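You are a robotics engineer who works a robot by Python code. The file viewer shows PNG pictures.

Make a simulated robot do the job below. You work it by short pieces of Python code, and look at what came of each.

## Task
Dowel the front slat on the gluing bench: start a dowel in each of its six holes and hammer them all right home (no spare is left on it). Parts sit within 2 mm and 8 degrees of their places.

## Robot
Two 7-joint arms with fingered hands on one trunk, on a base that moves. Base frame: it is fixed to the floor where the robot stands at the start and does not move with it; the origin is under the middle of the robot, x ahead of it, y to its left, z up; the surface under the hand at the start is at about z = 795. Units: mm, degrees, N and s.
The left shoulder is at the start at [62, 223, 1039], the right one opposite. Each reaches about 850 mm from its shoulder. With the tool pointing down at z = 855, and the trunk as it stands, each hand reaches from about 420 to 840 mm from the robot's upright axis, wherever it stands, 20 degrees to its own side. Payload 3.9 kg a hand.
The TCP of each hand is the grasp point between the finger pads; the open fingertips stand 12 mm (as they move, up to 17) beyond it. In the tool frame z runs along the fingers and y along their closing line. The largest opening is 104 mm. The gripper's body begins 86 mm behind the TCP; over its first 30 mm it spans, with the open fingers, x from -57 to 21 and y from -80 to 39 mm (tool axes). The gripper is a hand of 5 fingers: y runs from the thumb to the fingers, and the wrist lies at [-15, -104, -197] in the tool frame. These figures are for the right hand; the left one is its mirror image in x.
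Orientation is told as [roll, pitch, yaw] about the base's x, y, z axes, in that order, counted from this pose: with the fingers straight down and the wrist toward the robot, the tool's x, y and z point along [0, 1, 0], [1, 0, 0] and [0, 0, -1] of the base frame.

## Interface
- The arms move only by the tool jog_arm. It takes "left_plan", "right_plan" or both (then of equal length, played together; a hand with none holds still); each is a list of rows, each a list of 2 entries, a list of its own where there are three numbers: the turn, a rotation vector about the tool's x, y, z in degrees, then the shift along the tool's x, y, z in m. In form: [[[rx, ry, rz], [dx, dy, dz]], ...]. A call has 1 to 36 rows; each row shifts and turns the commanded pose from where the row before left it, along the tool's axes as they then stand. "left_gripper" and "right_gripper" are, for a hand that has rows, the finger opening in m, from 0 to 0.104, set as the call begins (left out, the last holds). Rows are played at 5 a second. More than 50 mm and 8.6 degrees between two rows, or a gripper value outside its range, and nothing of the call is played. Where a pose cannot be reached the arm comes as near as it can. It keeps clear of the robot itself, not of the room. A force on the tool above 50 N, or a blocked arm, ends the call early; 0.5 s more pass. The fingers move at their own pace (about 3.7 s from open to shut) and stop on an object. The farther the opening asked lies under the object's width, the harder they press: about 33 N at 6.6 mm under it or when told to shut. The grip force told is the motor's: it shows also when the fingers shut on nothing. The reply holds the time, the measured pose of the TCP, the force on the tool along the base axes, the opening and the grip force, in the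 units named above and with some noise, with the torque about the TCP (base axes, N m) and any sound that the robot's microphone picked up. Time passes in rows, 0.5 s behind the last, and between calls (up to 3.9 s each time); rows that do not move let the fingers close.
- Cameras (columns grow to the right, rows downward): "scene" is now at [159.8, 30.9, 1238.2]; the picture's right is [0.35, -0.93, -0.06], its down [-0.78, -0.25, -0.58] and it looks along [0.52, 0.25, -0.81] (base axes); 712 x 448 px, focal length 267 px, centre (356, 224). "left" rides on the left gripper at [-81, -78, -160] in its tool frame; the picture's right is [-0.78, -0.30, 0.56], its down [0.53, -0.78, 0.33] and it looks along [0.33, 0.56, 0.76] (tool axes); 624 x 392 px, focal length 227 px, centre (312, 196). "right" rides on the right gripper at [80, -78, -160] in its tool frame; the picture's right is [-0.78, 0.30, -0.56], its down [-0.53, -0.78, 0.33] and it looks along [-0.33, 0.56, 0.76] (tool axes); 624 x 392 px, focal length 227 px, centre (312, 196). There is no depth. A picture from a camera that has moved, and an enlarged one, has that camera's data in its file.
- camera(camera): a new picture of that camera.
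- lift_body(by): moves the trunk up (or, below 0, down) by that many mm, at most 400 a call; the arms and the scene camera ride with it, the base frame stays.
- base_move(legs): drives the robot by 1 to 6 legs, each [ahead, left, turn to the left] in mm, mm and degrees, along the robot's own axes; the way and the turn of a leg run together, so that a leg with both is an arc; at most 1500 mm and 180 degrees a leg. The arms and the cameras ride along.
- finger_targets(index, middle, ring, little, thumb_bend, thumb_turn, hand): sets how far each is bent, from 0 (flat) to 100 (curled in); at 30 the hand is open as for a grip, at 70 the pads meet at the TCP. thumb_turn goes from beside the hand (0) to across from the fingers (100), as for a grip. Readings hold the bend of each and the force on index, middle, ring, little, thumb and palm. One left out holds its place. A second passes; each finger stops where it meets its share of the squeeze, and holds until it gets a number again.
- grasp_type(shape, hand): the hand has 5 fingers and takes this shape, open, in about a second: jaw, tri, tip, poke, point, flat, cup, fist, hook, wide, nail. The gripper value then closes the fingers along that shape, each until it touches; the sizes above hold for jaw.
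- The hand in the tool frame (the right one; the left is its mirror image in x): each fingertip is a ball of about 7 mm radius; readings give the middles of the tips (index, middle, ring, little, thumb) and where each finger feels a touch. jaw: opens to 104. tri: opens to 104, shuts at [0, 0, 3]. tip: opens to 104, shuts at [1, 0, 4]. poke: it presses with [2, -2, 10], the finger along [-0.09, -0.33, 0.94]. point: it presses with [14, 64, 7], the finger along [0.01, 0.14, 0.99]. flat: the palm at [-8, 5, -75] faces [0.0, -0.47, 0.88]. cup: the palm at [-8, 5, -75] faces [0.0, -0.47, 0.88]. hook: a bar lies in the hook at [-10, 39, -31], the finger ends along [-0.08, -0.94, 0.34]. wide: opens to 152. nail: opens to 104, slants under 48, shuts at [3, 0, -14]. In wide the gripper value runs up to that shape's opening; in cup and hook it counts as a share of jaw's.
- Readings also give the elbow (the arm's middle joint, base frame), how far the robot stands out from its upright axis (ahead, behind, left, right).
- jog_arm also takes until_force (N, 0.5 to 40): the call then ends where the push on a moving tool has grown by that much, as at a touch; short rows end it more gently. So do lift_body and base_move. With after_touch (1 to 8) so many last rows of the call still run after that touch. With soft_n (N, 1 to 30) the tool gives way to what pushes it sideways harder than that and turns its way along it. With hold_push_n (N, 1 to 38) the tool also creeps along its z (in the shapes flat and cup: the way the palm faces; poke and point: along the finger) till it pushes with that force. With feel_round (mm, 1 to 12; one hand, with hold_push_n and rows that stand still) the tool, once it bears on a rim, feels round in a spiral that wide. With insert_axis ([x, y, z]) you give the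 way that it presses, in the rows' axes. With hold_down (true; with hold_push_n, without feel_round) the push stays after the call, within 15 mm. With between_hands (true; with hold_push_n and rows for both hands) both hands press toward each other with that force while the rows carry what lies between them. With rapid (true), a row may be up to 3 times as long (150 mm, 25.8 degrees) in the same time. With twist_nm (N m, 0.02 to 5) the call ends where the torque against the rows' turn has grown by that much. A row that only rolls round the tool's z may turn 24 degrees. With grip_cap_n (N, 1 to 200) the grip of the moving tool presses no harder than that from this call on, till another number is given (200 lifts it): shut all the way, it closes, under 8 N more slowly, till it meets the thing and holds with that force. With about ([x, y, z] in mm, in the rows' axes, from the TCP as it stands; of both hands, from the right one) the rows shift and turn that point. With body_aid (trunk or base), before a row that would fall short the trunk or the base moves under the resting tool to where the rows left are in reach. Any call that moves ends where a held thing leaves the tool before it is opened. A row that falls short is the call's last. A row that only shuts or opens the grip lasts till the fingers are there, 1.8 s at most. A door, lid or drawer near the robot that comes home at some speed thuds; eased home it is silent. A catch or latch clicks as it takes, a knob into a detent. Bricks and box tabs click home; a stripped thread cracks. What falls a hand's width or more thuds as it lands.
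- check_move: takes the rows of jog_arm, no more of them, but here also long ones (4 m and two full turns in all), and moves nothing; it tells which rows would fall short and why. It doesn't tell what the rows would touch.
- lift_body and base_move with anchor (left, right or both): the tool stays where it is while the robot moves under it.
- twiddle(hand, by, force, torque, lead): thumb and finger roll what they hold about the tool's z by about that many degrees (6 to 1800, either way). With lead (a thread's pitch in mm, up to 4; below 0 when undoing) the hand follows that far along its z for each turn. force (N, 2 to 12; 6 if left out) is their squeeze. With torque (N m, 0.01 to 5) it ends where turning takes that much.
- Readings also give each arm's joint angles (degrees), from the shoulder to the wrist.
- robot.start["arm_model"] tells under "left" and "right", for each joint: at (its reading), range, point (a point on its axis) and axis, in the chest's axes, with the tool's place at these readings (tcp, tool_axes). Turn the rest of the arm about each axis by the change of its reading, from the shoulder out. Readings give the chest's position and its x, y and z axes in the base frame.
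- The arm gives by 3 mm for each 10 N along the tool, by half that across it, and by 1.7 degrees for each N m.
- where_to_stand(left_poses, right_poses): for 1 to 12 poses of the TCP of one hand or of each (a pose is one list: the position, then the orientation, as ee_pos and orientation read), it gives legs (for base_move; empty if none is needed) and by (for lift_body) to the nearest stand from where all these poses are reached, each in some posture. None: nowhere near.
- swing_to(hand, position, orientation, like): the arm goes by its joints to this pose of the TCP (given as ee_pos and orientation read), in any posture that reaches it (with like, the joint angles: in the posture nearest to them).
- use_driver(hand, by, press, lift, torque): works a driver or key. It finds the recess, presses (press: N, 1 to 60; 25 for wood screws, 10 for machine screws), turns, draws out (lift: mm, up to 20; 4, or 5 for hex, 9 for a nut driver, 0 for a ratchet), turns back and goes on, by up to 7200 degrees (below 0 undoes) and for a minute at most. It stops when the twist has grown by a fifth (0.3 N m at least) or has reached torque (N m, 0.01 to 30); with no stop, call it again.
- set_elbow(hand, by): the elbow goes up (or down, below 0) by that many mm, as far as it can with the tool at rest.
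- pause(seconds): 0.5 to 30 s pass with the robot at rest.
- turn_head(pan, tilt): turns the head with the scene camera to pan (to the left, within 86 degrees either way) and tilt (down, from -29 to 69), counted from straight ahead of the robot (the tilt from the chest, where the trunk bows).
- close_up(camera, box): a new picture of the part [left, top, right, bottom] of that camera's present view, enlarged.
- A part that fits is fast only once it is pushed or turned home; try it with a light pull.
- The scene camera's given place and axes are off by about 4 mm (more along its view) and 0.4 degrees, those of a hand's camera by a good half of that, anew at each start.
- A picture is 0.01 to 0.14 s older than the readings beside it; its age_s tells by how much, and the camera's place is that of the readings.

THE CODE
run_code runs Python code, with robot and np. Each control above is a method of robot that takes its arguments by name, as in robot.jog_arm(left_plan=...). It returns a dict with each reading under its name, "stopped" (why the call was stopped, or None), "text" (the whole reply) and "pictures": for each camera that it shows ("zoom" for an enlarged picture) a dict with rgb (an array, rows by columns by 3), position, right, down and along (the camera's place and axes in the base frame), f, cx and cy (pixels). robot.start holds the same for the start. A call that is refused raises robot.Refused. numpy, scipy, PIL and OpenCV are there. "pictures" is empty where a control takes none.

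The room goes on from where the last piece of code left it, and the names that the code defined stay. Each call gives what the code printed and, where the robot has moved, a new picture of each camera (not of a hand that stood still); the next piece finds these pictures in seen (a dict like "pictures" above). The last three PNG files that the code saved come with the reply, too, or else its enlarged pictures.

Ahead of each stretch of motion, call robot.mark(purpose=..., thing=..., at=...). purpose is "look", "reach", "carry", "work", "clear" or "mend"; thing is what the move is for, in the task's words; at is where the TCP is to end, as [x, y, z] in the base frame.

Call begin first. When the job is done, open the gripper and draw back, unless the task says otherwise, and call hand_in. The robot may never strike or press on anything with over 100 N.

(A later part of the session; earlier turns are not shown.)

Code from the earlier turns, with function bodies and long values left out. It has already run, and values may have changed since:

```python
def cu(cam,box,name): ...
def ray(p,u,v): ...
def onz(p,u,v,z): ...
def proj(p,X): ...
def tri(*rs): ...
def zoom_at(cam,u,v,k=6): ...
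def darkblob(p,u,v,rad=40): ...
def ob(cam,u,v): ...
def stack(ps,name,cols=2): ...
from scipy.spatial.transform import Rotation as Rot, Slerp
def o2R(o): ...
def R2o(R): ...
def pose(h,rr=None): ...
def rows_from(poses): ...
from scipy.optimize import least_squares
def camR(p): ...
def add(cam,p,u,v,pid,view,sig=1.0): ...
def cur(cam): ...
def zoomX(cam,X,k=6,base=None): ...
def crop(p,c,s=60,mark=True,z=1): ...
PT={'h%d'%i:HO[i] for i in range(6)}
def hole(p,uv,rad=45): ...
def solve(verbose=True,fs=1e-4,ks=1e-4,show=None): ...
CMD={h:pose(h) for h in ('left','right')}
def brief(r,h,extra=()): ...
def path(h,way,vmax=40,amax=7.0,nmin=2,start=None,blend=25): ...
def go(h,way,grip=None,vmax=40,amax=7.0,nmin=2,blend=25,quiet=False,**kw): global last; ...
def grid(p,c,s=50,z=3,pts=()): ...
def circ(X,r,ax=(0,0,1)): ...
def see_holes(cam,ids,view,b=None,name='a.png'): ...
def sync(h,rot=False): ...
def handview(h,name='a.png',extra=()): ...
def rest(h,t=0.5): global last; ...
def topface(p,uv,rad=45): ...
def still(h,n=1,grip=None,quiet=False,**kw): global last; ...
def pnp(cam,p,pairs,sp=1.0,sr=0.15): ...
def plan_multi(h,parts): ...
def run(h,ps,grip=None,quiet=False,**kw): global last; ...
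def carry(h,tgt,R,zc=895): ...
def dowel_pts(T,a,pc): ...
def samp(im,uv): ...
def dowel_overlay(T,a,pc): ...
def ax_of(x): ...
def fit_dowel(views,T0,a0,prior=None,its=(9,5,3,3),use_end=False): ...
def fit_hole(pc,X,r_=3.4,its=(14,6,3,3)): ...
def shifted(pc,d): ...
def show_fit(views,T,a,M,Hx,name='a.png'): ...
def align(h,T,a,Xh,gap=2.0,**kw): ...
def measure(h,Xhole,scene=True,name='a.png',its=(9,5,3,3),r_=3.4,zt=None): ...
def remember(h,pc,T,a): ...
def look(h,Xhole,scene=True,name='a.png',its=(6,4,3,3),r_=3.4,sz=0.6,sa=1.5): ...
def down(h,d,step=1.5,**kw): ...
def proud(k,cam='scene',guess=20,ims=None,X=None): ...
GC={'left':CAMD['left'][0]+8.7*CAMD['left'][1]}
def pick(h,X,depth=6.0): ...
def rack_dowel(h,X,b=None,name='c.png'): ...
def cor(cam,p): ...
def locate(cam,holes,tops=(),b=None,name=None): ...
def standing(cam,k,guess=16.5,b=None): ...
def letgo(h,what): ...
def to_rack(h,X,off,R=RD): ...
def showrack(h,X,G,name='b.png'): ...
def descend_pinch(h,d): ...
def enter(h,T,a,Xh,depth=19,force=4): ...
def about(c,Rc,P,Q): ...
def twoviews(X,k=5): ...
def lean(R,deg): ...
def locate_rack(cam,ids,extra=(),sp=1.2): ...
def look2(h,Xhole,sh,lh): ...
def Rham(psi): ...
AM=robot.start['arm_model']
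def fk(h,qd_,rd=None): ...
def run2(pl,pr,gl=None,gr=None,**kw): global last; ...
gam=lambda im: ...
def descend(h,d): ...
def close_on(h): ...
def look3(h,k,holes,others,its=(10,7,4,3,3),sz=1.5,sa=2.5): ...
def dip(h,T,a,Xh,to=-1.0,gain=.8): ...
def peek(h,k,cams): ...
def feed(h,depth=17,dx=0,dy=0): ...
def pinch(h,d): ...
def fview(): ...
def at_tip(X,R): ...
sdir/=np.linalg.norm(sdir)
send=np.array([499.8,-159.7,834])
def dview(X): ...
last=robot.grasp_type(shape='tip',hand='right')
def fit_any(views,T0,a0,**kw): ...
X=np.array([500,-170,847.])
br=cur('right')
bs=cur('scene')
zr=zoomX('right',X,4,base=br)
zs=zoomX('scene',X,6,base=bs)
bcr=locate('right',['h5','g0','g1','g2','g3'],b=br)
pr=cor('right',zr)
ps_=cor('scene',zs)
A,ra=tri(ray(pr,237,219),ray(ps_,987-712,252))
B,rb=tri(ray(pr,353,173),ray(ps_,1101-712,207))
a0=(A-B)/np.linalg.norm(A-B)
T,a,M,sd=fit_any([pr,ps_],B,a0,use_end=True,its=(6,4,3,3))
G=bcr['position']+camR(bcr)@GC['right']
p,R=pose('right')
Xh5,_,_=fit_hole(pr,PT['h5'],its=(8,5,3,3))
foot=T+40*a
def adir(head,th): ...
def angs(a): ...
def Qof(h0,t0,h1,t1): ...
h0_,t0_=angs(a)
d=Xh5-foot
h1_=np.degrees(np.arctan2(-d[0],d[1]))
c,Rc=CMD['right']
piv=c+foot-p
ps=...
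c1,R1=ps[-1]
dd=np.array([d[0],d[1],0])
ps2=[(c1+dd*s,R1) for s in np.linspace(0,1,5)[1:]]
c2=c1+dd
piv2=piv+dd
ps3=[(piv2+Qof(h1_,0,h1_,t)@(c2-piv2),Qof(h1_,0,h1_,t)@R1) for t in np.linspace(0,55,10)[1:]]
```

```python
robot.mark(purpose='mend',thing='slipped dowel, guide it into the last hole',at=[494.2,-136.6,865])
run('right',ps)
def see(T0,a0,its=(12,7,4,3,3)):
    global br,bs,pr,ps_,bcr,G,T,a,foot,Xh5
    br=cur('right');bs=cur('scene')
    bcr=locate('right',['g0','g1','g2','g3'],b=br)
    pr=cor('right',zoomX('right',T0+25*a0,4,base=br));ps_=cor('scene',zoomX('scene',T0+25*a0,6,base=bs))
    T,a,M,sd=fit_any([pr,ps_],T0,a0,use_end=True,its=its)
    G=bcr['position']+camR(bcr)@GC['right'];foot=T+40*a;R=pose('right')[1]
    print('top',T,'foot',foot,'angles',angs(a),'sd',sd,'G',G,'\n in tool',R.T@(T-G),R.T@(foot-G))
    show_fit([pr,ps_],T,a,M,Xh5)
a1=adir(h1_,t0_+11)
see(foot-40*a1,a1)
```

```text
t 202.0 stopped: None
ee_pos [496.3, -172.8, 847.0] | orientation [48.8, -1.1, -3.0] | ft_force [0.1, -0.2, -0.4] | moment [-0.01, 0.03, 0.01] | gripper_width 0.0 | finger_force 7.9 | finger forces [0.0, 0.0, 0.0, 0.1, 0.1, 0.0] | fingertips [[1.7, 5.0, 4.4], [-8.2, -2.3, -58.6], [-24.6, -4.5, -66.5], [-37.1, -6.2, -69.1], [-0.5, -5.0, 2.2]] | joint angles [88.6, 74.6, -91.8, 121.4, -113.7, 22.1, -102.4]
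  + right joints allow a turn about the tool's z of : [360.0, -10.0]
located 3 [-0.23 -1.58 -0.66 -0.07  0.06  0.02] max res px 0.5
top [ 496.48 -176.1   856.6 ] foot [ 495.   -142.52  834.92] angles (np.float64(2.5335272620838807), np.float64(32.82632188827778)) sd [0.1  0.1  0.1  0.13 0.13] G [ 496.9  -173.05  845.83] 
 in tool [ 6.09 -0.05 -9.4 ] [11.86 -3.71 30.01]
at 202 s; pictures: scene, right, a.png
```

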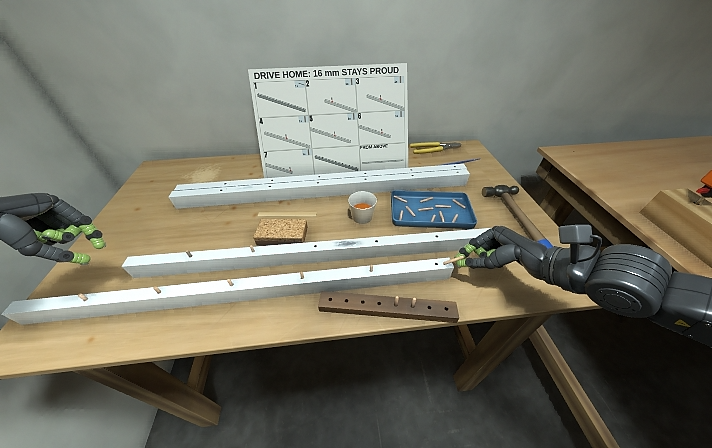

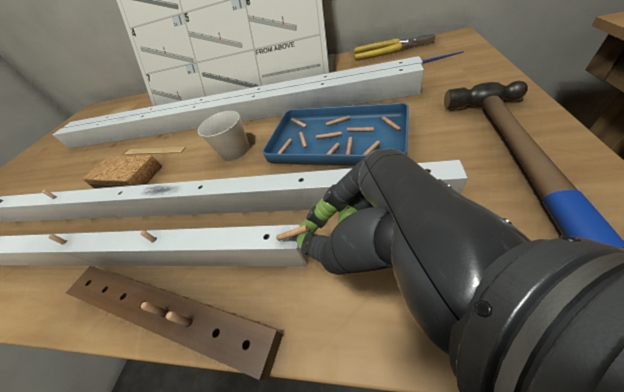

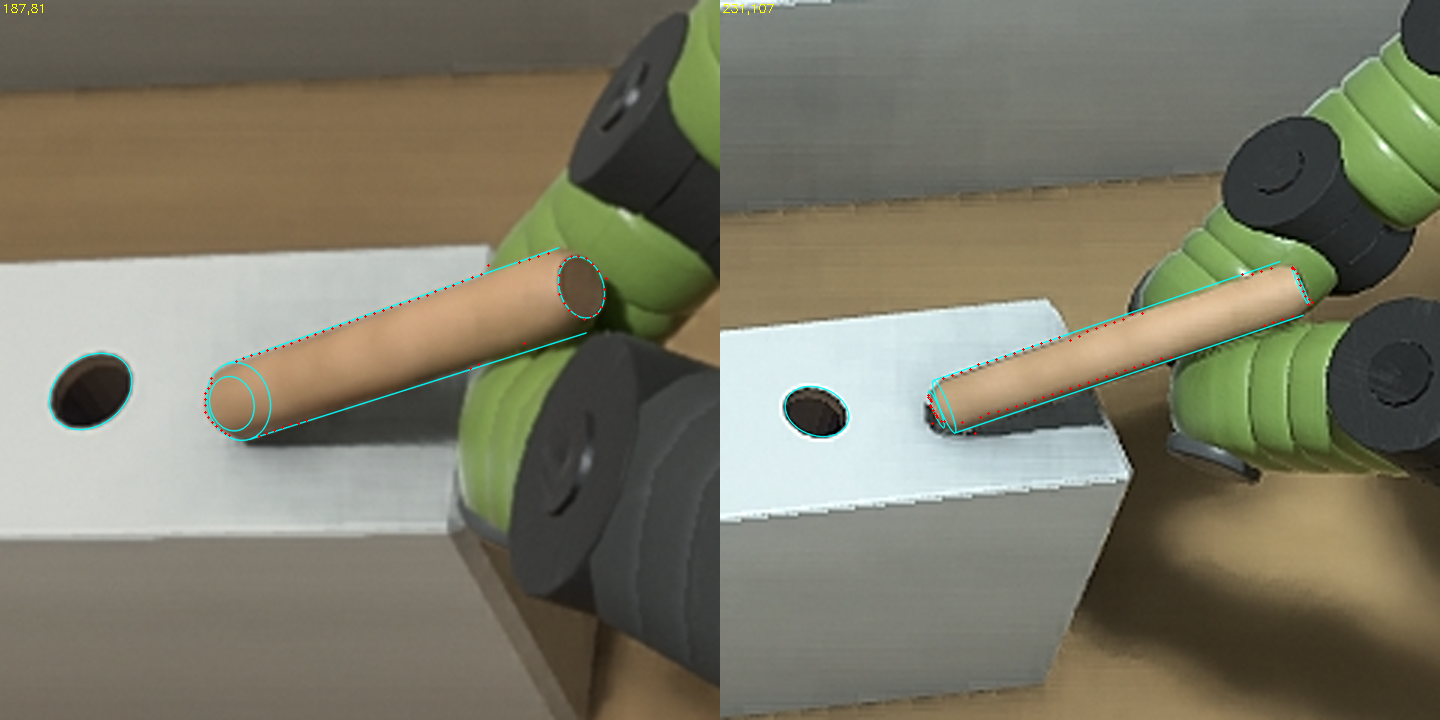

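```python
c,Rc=CMD['right'];T_=T.copy()
run('right',[(c,Rc)]+[(c+[-0.6*s,14*s,min(0.8,3*s)],Rc) for s in (0.12,0.3,0.5,0.7,0.88,1)],until_force=2.5)
see(T_+[-0.5,13.5,0],a)
```

```text
t 203.5 stopped: None
ee_pos [494.9, -159.1, 848.1] | orientation [48.8, -1.0, -2.9] | ft_force [-0.4, 0.8, -0.3] | moment [-0.01, -0.02, 0.01] | gripper_width 0.0 | finger_force 6.7 | finger forces [0.1, 0.0, 0.0, 0.0, 0.0, 0.0] | fingertips [[1.7, 5.0, 4.4], [-8.2, -2.3, -58.6], [-24.6, -4.5, -66.5], [-37.1, -6.2, -69.1], [-0.5, -5.0, 2.2]] | joint angles [87.2, 72.8, -90.1, 122.4, -119.1, 23.8, -96.7]
  + right joints allow a turn about the tool's z of : [360.0, -10.0]
located 4 [-0.5  -1.65  0.94  0.01  0.05 -0.02] max res px 0.3
top [ 497.43 -159.44  857.08] foot [ 493.22 -128.78  831.74] angles (np.float64(7.831663795114577), np.float64(39.31864482956093)) sd [0.2  0.18 0.21 0.44 0.36] G [ 497.32 -159.03  846.69] 
 in tool [ 7.55  0.31 -7.14] [ 8.59 -5.89 32.36]
at 204 s; pictures: scene, right, a.png
```

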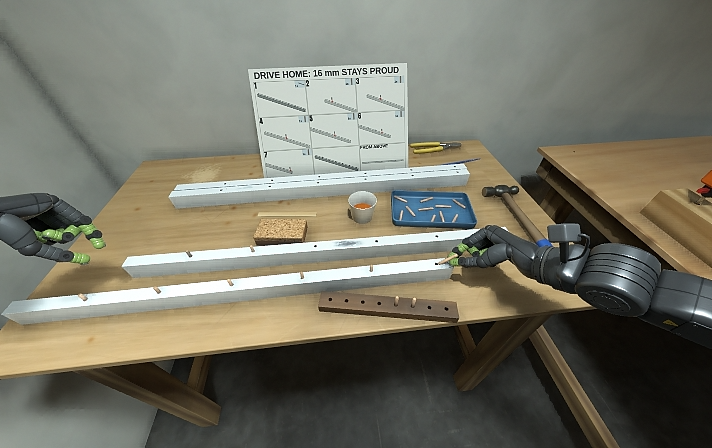

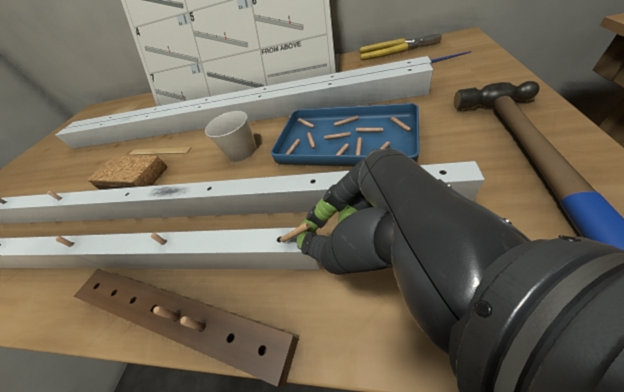

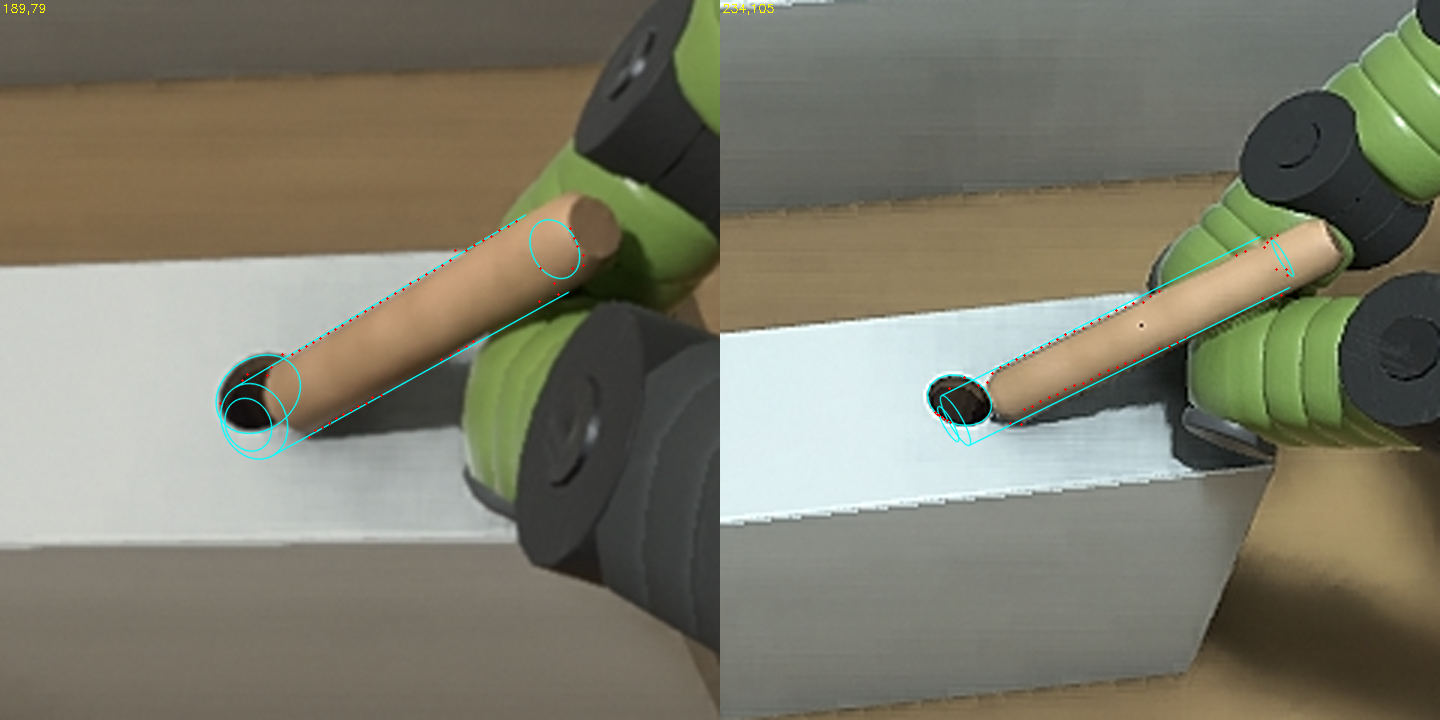

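```python
c,Rc=CMD['right'];T_=T-5.5*a
run('right',[(c,Rc),(c+[-1.5,0.2,0.4],Rc),(c+[-3,0.8,0.8],Rc),(c+[-3.4,2.2,1.2],Rc),(c+[-3.4,3.8,1.6],Rc),(c+[-3.4,5,2],Rc)],until_force=2.5)
a1=adir(0,43);f1=np.array([494.3,-129.6,834])
see(f1-40*a1,a1,its=(16,10,6,4,3,3))
```

```text
t 204.8 stopped: stopped in row 5 (right hand): the held thing left the tool; the commanded pose is now the measured one
ee_pos [491.8, -154.8, 848.4] | orientation [49.0, -1.0, -2.9] | ft_force [-0.9, 0.6, -0.1] | moment [-0.01, 0.0, 0.01] | gripper_width 0.0 | finger_force 6.8 | finger forces [0.0, 0.0, 0.0, 0.1, 0.0, 0.0] | fingertips [[1.7, 5.0, 4.4], [-8.2, -2.3, -58.6], [-24.6, -4.5, -66.5], [-37.1, -6.2, -69.1], [-0.5, -5.0, 2.2]] | joint angles [86.7, 72.7, -89.5, 123.3, -120.8, 24.4, -94.8]
  + right joints allow a turn about the tool's z of : [360.0, -10.0]
  + stopped in row 5 (right hand) : the held thing left the tool; the commanded pose is now the measured one
located 4 [-0.46 -1.3  -0.78 -0.08  0.19  0.06] max res px 0.3
top [ 490.23 -156.1   859.88] foot [ 495.67 -127.93  832.  ] angles (np.float64(-10.935452622740153), np.float64(44.18551798245686)) sd [0.1  0.09 0.11 0.11 0.11] G [ 493.22 -155.33  847.5 ] 
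 in tool [ 8.77 -2.73 -8.84] [ 6.32  0.79 30.93]
at 205 s; pictures: scene, right, a.png
```

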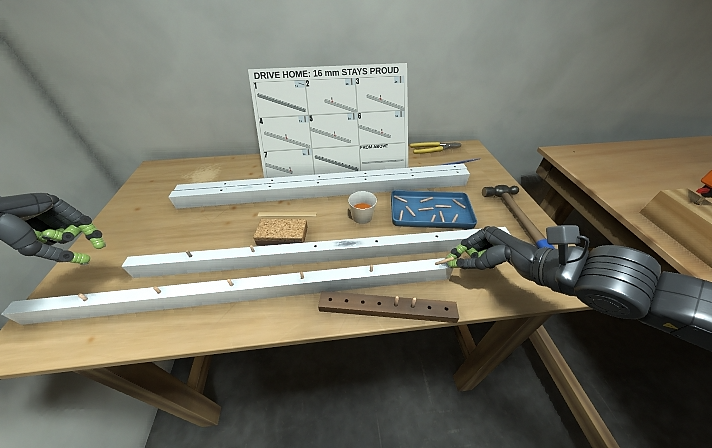

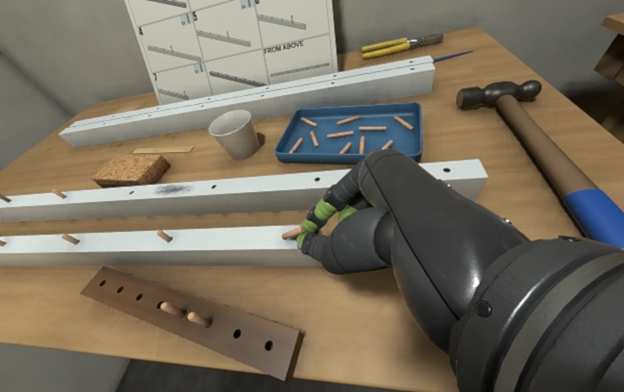

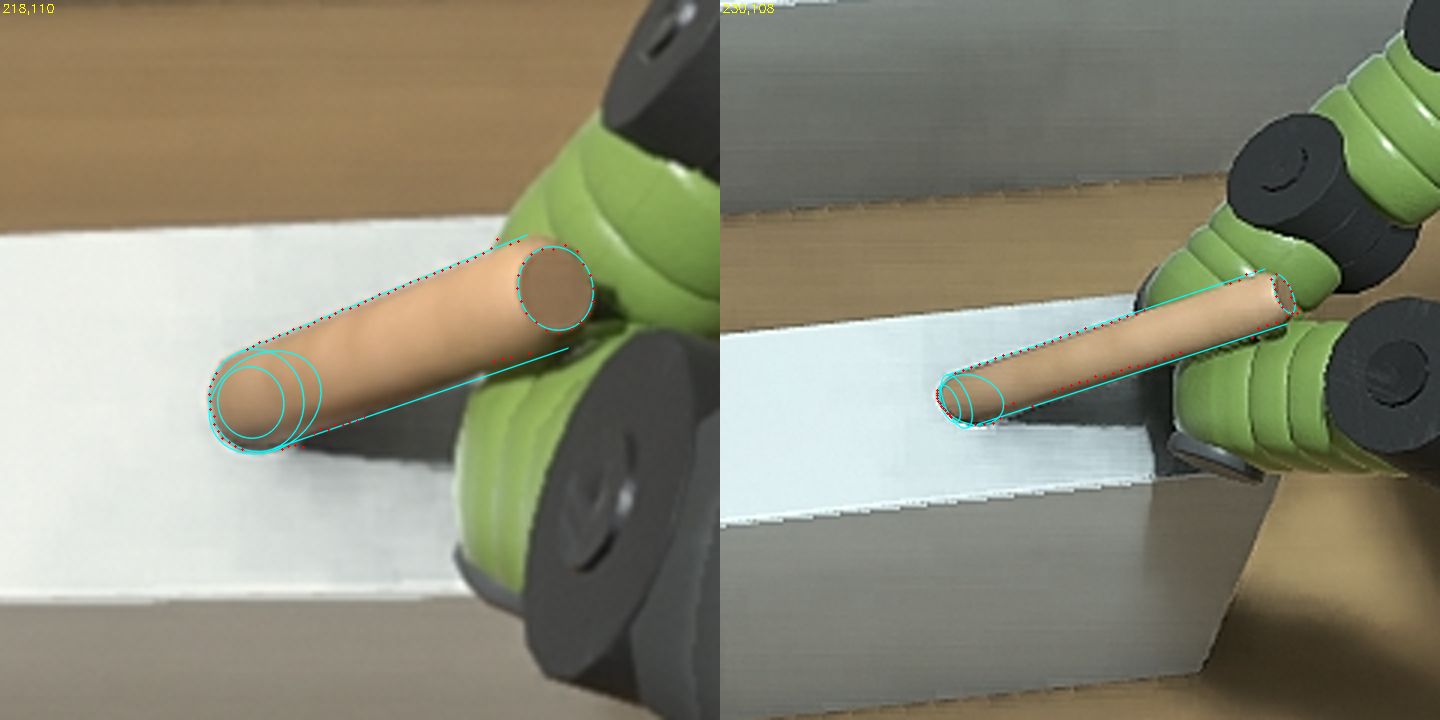

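```python
c,Rc=CMD['right'];p,R=pose('right')
off=np.array([0.9,-0.2,-1.1])   # picture frame minus reading frame, mean of the last looks
piv=Xh5-off+(c-p)
rv=Rot.align_vectors([[0,0,-1]],[a])[0].as_rotvec();print(np.degrees(rv))
ps=[]
for s in np.array([0,.05,.15,.27,.39,.51,.62,.72,.80,.86]):
    Q=Rot.from_rotvec(rv*s).as_matrix();ps.append((piv+Q@(c-piv+a*4*s),Q@Rc))
print(ps[-1][0],R2o(ps[-1][1]),robot.check_move(right_plan=rows_from(ps))['text'].split('\n')[0])
run('right',ps,until_force=2.5)
a1=Q@a
br=cur('right');bs=cur('scene')
stack([zoomX('right',Xh5+[0,0,15],4,base=br),zoomX('scene',Xh5+[0,0,15],6,base=bs)],'b.png',2)
```

```text
[-44.98   8.69   0.  ]
[ 494.56 -140.51  857.91] [ 9.93  4.31 -4.08] every row is in reach
t 207.0 stopped: None
ee_pos [495.7, -140.1, 857.9] | orientation [9.6, 4.3, -4.2] | ft_force [0.0, -0.2, -0.3] | moment [0.03, 0.01, -0.01] | gripper_width 0.4 | finger_force 2.9 | finger forces [0.1, 0.0, 0.1, 0.0, 0.0, 0.0] | fingertips [[2.0, 6.2, 3.7], [-8.4, -2.8, -53.7], [-24.7, -6.0, -62.9], [-36.7, -6.6, -66.7], [0.1, -6.1, 2.0]] | joint angles [104.3, 50.4, -91.3, 121.6, -117.5, 74.6, -96.7]
  + right joints allow a turn about the tool's z of : [310.0, -50.0]
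at 207 s; pictures: scene, right, b.png
```

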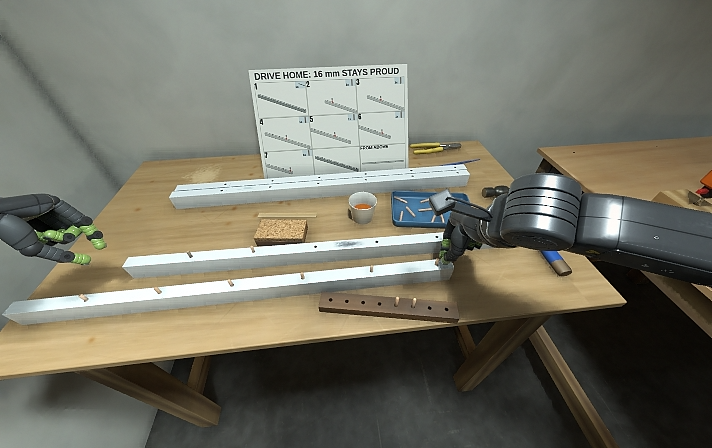

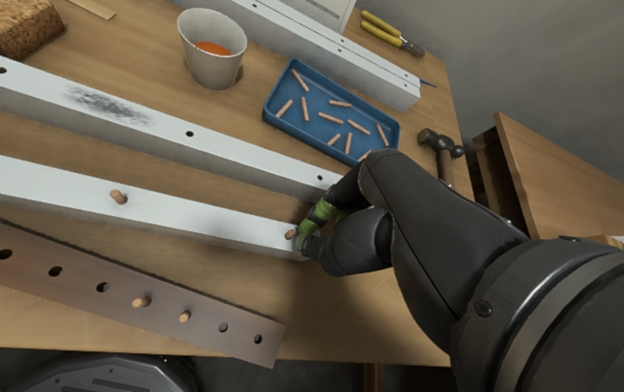

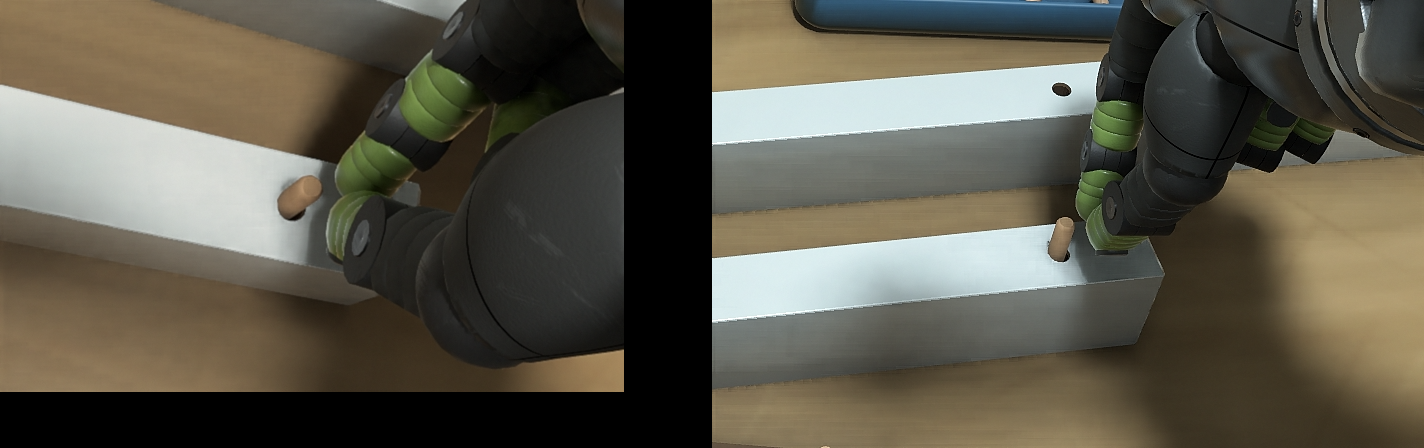

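```python
bcr=locate('right',['g0','g1','g2'],b=br);bl=cur('left')
def height(k,cams,bases,ims=None,guess=16.5):
    X=PT[k];vs=[]
    for cam,b in zip(cams,bases):
        z=zoomX(cam,X+[0,0,9],6,base=b)
        if z is not None: vs.append(cor(cam,z))
    for v in vs:
        if ims is not None: ims.append(grid(v,proj(v,X+[0,0,8]),45,4,[proj(v,circ(X,3.4)),proj(v,circ(X+[0,0,16],2.1))]))
    return vs
ims=[]
for k in range(6): height('h%d'%k,['scene'],[bs],ims)
for k in range(4): height('h%d'%k,['left'],[bl],ims)
for k in (4,5): height('h%d'%k,['right'],[br],ims)
stack(ims,'a.png',4)
stack([zoomX('right',[415,-60,812],2,base=br),zoomX('scene',[415,-60,812],4,base=bs)],'b.png',2)
```

```text
located 2 [-0.19  0.02 -0.36 -0.02 -0.01 -0.03] max res px 0.1
at 207 s; pictures: a.png, b.png
```

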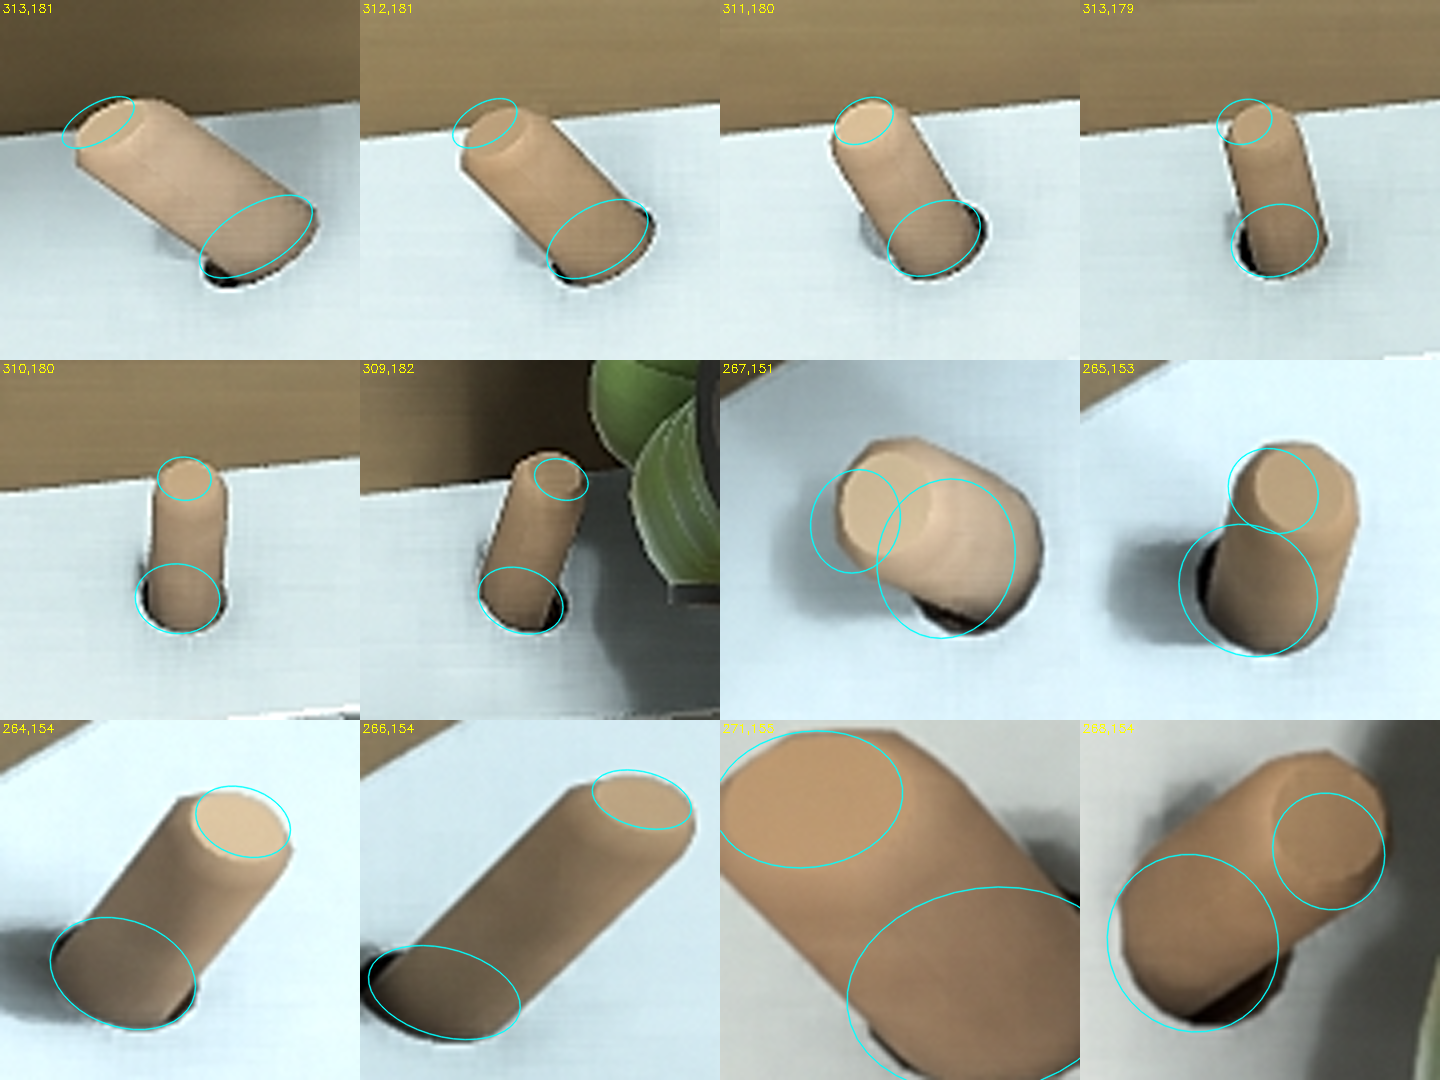

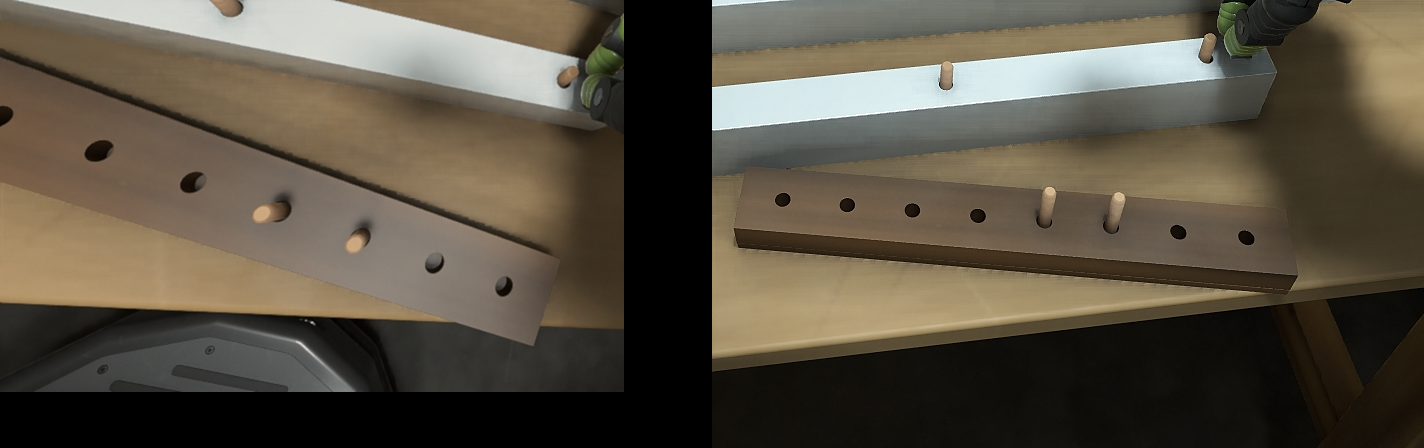

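```python
z1=robot.close_up(camera='scene',box=[230,58,430,184])['pictures']['zoom']
z2=zoom_at('right',330,118,3.5);z3=zoom_at('scene',430,208,6);z4=zoom_at('right',440,150,5)
stack([z1,z2,z3,z4],'a.png',2)
zs_=[zoom_at('scene',u,v,6) for u,v in ((295,105),(365,105),(305,150),(365,150))]
stack(zs_,'b.png',2)
```

```text
at 207 s; pictures: a.png, b.png
```

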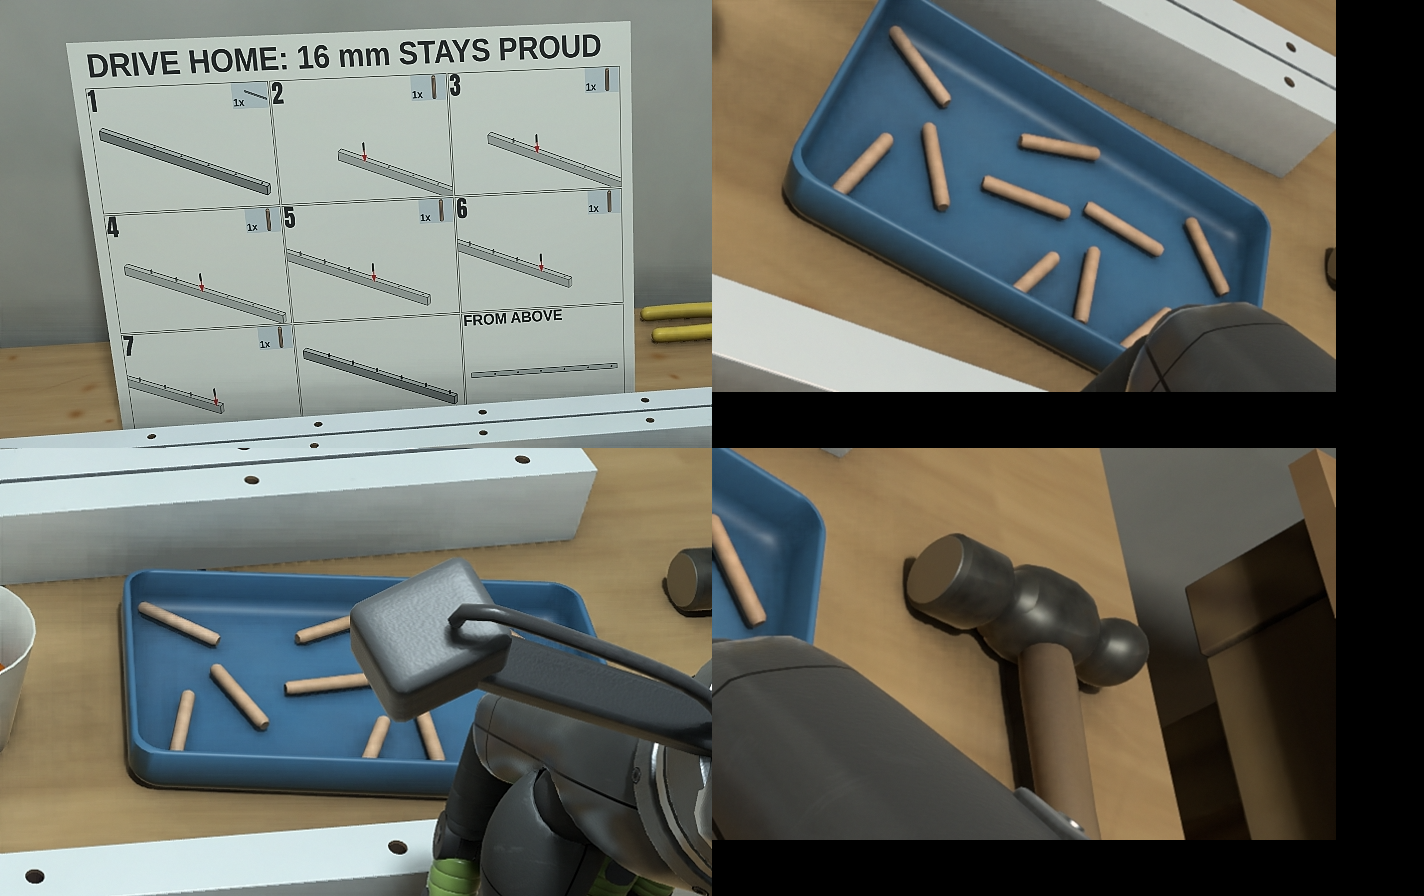

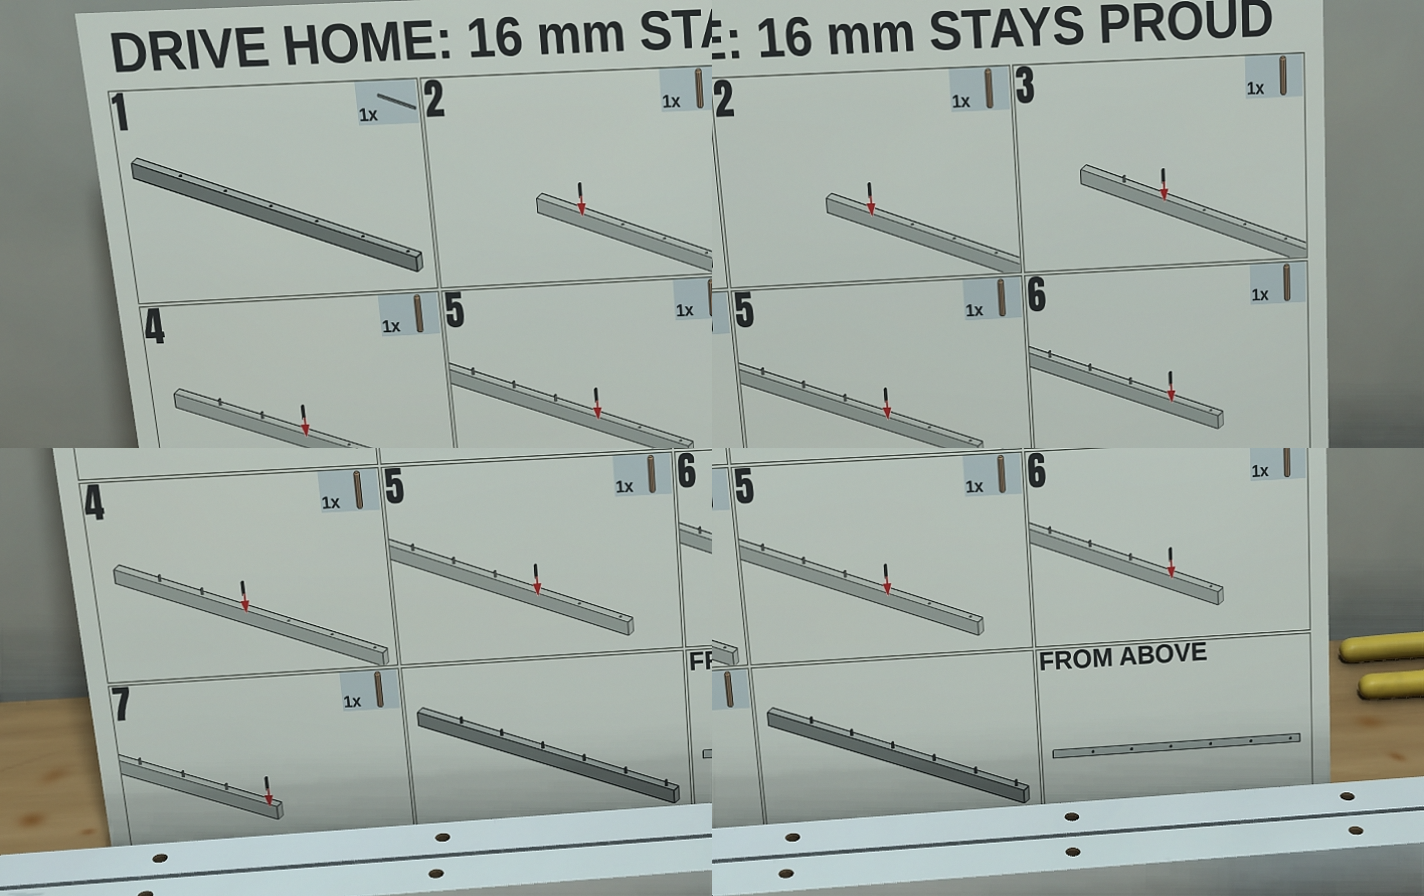

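```python
am=robot.start['arm_model']['right'];print(am)
hd=np.array([np.cos(np.radians(9.2)),np.sin(np.radians(9.2)),0.019]);HC=np.array([767,-354,811.])
Lg=90;Pg=HC-Lg*hd+[0,0,3];Rg=o2R([0,0,99.2]);print(Pg,Rg)
c,Rc=CMD['right']
ps=[(c,Rc),(c+[0,-10,40],Rc),(Pg+[0,0,80],Rg),(Pg,Rg),(Pg+[0,0,110],Rg)]
for k in (5,4,3,2,1,0):
    Rh=Rham(110+5*(5-k));ps.append((PT['h%d'%k]+[0,0,60]-Rh@[-Lg,50,3],Rh))
print(robot.check_move(right_plan=rows_from(ps))['text'])
```

```text
{'at': [112.37, 24.61, -64.48, 89.87, -113.44, 103.24, -122.64], 'range': [[-66.0, 170.0], [-23.0, 147.0], [-147.0, 147.0], [2.0, 144.0], [-164.0, 164.0], [-115.0, 115.0], [-172.0, 172.0]], 'point': [[37.6, -154.8, 0.1], [37.6, -224.3, 0.0], [120.2, -265.2, 34.2], [316.4, -344.4, 124.7], [351.0, -273.5, 184.2], [388.9, -105.1, 296.0], [429.5, -105.0, 259.0]], 'axis': [[0.0002, -1.0, -0.0012], [0.3827, 0.0012, -0.9239], [0.8401, -0.4166, 0.3474], [-0.511, -0.3926, 0.7647], [0.184, 0.819, 0.5435], [-0.5671, 0.5401, -0.6218], [0.7393, 0.001, -0.6734]], 'slides': [False, False, False, False, False, False, False], 'tcp': [528.0, -89.8, 121.5], 'tool_axes': [[-0.0002, 1.0, 0.0013], [0.9827, 0.0, 0.1852], [0.1852, 0.0013, -0.9827]]}
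[ 678.16 -368.39  812.29] [[-0.99 -0.16  0.  ]
 [-0.16  0.99  0.  ]
 [ 0.    0.   -1.  ]]
right hand would fall short: row 2, 3, 4, 5, 6, 7, 8, 9, 10 (row 2: joint 7 at its end (1 is at the shoulder); short by 181.0 mm and 66.0 degrees; no clear posture reaches the last pose from here; it does with the base 0.0 mm ahead and 100.0 to the left; with body_aid the robot looks for a place from which the rows are in reach)
right fingertips at the last pose, as now bent (base frame): [[453.0, 438.0, 937.0], [404.0, 404.0, 946.0], [387.0, 411.0, 949.0], [375.0, 416.0, 950.0], [450.0, 438.0, 949.0]]
at 207 s; pictures: scene
```

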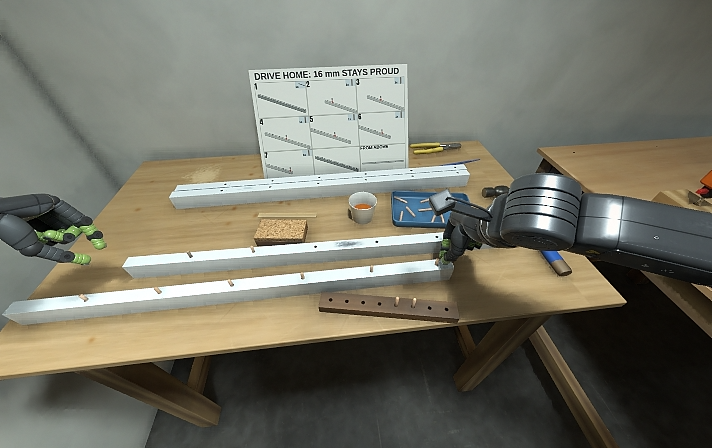

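```python
def ik(h,P,R,q0,rd=None,w=0.002):
    lo,hi=np.array(AM[h]['range']).T
    def f(q):
        p_,R_,_=fk(h,q,rd)
        return np.concatenate([p_-P,200*Rot.from_matrix(R_@R.T).as_rotvec(),w*(q-q0)])
    s=least_squares(f,np.clip(q0,lo+1.1,hi-1.1),bounds=(lo+1,hi-1),max_nfev=60)
    return s.x,np.linalg.norm(s.fun[:6])
rng=np.random.default_rng(0)
def fam(h,P,R,n=14,rd=None):
    lo,hi=np.array(AM[h]['range']).T;out=[]
    for i in range(n):
        q0=rng.uniform(lo,hi);q0[:4]=rng.uniform([20,20,-110,40],[130,100,0,130]);q,e=ik(h,P,R,q0,rd)
        if e<1: out.append(q)
    out.sort(key=lambda q:(q[5]>0,q[2]))
    for q in out: print(np.round(q),'elbow',np.round(fk(h,q,rd)[2][3]))
    return out
print('now',last['right_joint angles'])
print('pick');fam('right',Pg,Rg)
for k,psi in ((5,100),(3,110),(1,120)):
    Rh=Rham(psi);print('h',k,psi);fam('right',PT['h%d'%k]+[0,0,16]-Rh@[-Lg,50,3],Rh,10)
```

```text
now [104.3, 50.4, -91.3, 121.6, -117.5, 74.6, -96.7]
pick
h 5 100
[ 116.   66. -117.  140.   30.  -61.  -96.] elbow [ 207. -515. 1073.]
[  90.   68.  -88.  140.   32.  -67. -106.] elbow [ 198. -519. 1017.]
[  65.   65.  -59.  140.   32.  -73. -116.] elbow [ 190. -513.  960.]
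[  58.   63.  -52.  140.   32.  -75. -119.] elbow [ 188. -508.  942.]
[  54.   62.  -48.  140.   32.  -76. -122.] elbow [ 187. -505.  930.]
[  27.   -2.    5.  140.    9. -105.  171.] elbow [ 177. -211.  734.]
[  68.   66.  -63.  140. -148.   72.   65.] elbow [ 192. -515.  969.]
h 3 110
[  82.   17.  -82.  128.   24.  -97. -101.] elbow [ 364. -299.  942.]
[  59.   10.  -63.  128.    9. -104. -126.] elbow [ 311. -260.  831.]
[ 107.   16. -104.  128. -145.   84.  102.] elbow [ 380. -292. 1075.]
[  83.   17.  -83.  128. -156.   96.   80.] elbow [ 366. -299.  948.]
[  70.   14.  -72.  128. -163.  101.   67.] elbow [ 342. -285.  883.]
[  70.   14.  -72.  128. -163.  101.   67.] elbow [ 342. -285.  883.]
[ 29. -14. -41. 128. 163. 101.  13.] elbow [ 178. -130.  748.]
h 1 120
at 207 s; pictures: none, as the robot has not moved
```

```python
def vrd(bx,by,th):
    Q=Rot.from_euler('z',th,degrees=True).as_matrix()
    return {'chest axes':(Q@np.array(last['chest axes']).T).T,'chest position':Q@np.array(last['chest position'])+[bx,by,0]}
def hpose(k,psi,dz=0,L=None):
    Rh=Rham(psi);return PT['h%d'%k]+[0,0,16+dz]-Rh@[-(L or Lg),50,3],Rh
P6=lambda q:[*map(float,q[0]),*map(float,R2o(q[1]))]
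print(robot.where_to_stand(right_poses=[P6((Pg,Rg))])['text'])
for psi in (125,140,155):
    print(psi,robot.where_to_stand(right_poses=[P6((Pg,Rg)),P6((Pg+[0,0,80],Rg))]+[P6(hpose(k,psi)) for k in range(6)])['text'])
q=np.array([90,20,-90,2,0,0,0.]);
for e in (2,10,20,30,40,60,90,120,144):
    q[3]=e;pts=fk('right',q)[2];print(e,np.linalg.norm(pts[5]-pts[1]).round(),end='; ')
print(pts[1])
```

```text
legs: [[150.0, -75.0, 0.0]]
by: -100.0
code119:10: UserWarning: Gimbal lock detected. Setting third angle to zero since it is not possible to uniquely determine all angles.
  print(psi,robot.where_to_stand(right_poses=[P6((Pg,Rg)),P6((Pg+[0,0,80],Rg))]+[P6(hpose(k,psi)) for k in range(6)])['text'])
125 legs: [[150.0, -75.0, 0.0], [0.0, 0.0, 60.0]]
by: 200.0
140 legs: [[225.0, 0.0, 0.0], [0.0, 0.0, 60.0]]
by: 200.0
155 legs: [[75.0, 0.0, 0.0], [0.0, 0.0, 15.0]]
by: -100.0
2 631.0; 10 631.0; 20 627.0; 30 619.0; 40 606.0; 60 566.0; 90 474.0; 120 350.0; 144 234.0; [  60.78 -222.41 1040.73]
at 207 s; pictures: scene
```

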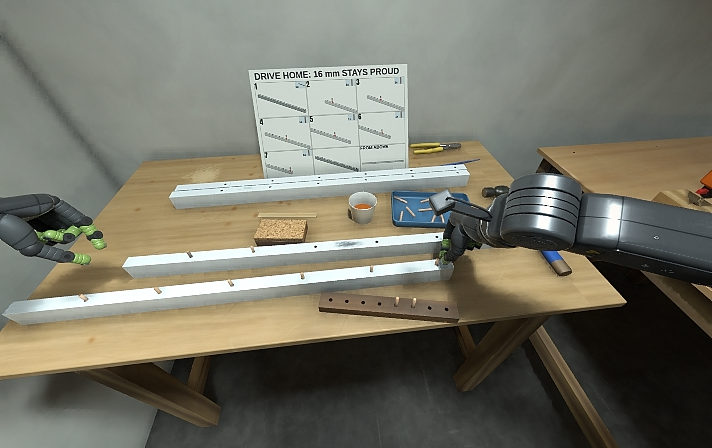

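```python
lo,hi=np.array(AM['right']['range']).T
def best(P,R,rd,q0,h='right'):
    q,e=ik(h,P,R,np.array(q0,float),rd,w=0.01);return q,e
for B in ((75,0,15),(60,-40,25),(40,-60,32),(90,-30,30),(110,-20,20)):
    rd=vrd(*B);print('base',B)
    for q0 in ([90,40,-80,50,-90,70,20],[90,40,-80,50,90,-70,-150]):
        q,e=best(Pg,Rg,rd,q0);print('  pick',np.round(q),round(e,1),np.round(fk('right',q,rd)[2][3]))
    for k,psi in ((5,150),(4,150),(3,150),(2,150),(1,150),(0,150)):
        q,e=best(*hpose(k,psi),rd,[85,30,-80,100,30,-60,-100]);print('  h',k,psi,np.round(q),round(e,1),np.round(fk('right',q,rd)[2][3]))
```

```text
base (75, 0, 15)
  pick [ 89.  67. -77.  51. -58.  95.  81.] 0.0 [ 408. -445. 1016.]
  pick [ 89.  67. -76.  51. 121. -95. -99.] 0.0 [ 408. -445. 1015.]
  h 5 150 [ 20. 117. -37. 130.  -3.  15. -92.] 0.0 [ 261. -488. 1180.]
  h 4 150 [  85.   83.  -83.  141.   64.  -35. -157.] 0.0 [ 331. -496. 1028.]
  h 3 150 [  90.   53.  -88.  140.   40.  -54. -124.] 0.0 [ 460. -384. 1004.]
  h 2 150 [  91.   25.  -89.  127.   35.  -66. -113.] 0.0 [ 514. -235.  994.]
  h 1 150 [  92.    2.  -89.  106.   34.  -67. -112.] 0.0 [ 502. -105.  993.]
  h 0 150 [  91.  -20.  -89.   77.   36.  -62. -117.] 0.0 [446.   3. 995.]
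base (60, -40, 25)
  pick [ 88.  81. -80.  62. -53.  89.  85.] 0.0 [ 407. -477. 1029.]
  pick [ 87.  81. -80.  62. 127. -90. -95.] 0.0 [ 407. -477. 1028.]
  h 5 150 [ 35. 122. -55. 134.   5.  11. -99.] 0.0 [ 280. -500. 1189.]
  h 4 150 [  93.   90.  -92.  143.   58.  -35. -149.] 5.4 [ 364. -505. 1038.]
  h 3 150 [  88.   58.  -86.  141.   37.  -59. -119.] 0.0 [ 492. -377. 1002.]
  h 2 150 [  91.   30.  -88.  126.   33.  -69. -111.] 0.0 [ 533. -225.  992.]
  h 1 150 [  92.    8.  -88.  104.   33.  -69. -111.] 0.0 [ 512. -100.  993.]
  h 0 150 [  92.  -14.  -87.   74.   35.  -62. -117.] 0.0 [448.   4. 996.]
base (40, -60, 32)
  pick [ 87.  88. -82.  62. -51.  88.  84.] 0.0 [ 408. -478. 1037.]
  pick [ 87.  88. -82.  62. 129. -88. -96.] 0.0 [ 408. -478. 1036.]
  h 5 150 [  44.  125.  -66.  134.    8.   11. -101.] 0.0 [ 281. -499. 1191.]
  h 4 150 [  90.   97.  -90.  143.   58.  -34. -148.] 5.7 [ 366. -505. 1044.]
  h 3 150 [  87.   64.  -85.  141.   36.  -58. -118.] 0.0 [ 494. -377. 1006.]
  h 2 150 [  90.   37.  -86.  126.   33.  -69. -111.] 0.0 [ 534. -225.  993.]
  h 1 150 [  92.   14.  -87.  104.   33.  -69. -110.] 0.0 [ 513. -100.  993.]
  h 0 150 [  92.   -7.  -86.   74.   35.  -62. -117.] 0.0 [448.   4. 996.]
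base (90, -30, 30)
  pick [ 87.  95. -84.  72. -49.  86.  83.] 0.0 [ 409. -481. 1045.]
  pick [ 87.  95. -85.  72. 131. -86. -97.] 0.0 [ 409. -481. 1045.]
  h 5 150 [  51.  131.  -76.  140.    6.   15. -105.] 0.0 [ 271. -481. 1196.]
  h 4 150 [  50.  108.  -58.  143.   80.  -16. -171.] 35.3 [ 373. -490. 1112.]
  h 3 150 [ 137.   56. -139.  143.   31.  -38.  -95.] 35.1 [ 529. -337. 1146.]
  h 2 150 [  89.   34.  -87.  135.   30.  -77. -105.] 0.0 [ 578. -197.  987.]
  h 1 150 [  91.   12.  -88.  113.   31.  -77. -105.] 0.0 [555. -73. 989.]
  h 0 150 [  92.   -8.  -88.   84.   32.  -70. -110.] 0.0 [496.  25. 994.]
base (110, -20, 20)
  pick [ 88.  83. -82.  71. -53.  87.  87.] 0.0 [ 408. -492. 1031.]
  pick [ 88.  83. -81.  71. 127. -87. -93.] 0.0 [ 408. -492. 1031.]
  h 5 150 [  37.  123.  -57.  140.    3.   11. -101.] 0.0 [ 280. -498. 1191.]
  h 4 150 [ 146.   90. -146.  143.   72.  -31. -164.] 29.3 [ 375. -509. 1039.]
  h 3 150 [ 115.   49. -114.  143.   34.  -49. -102.] 20.4 [ 534. -352. 1090.]
  h 2 150 [  90.   23.  -89.  132.   31.  -75. -106.] 0.0 [ 567. -205.  987.]
  h 1 150 [  91.    1.  -89.  109.   32.  -74. -107.] 0.0 [542. -82. 990.]
  h 0 150 [  91.  -20.  -89.   79.   33.  -67. -112.] 0.0 [478.  16. 994.]
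at 207 s; pictures: none, as the robot has not moved
```

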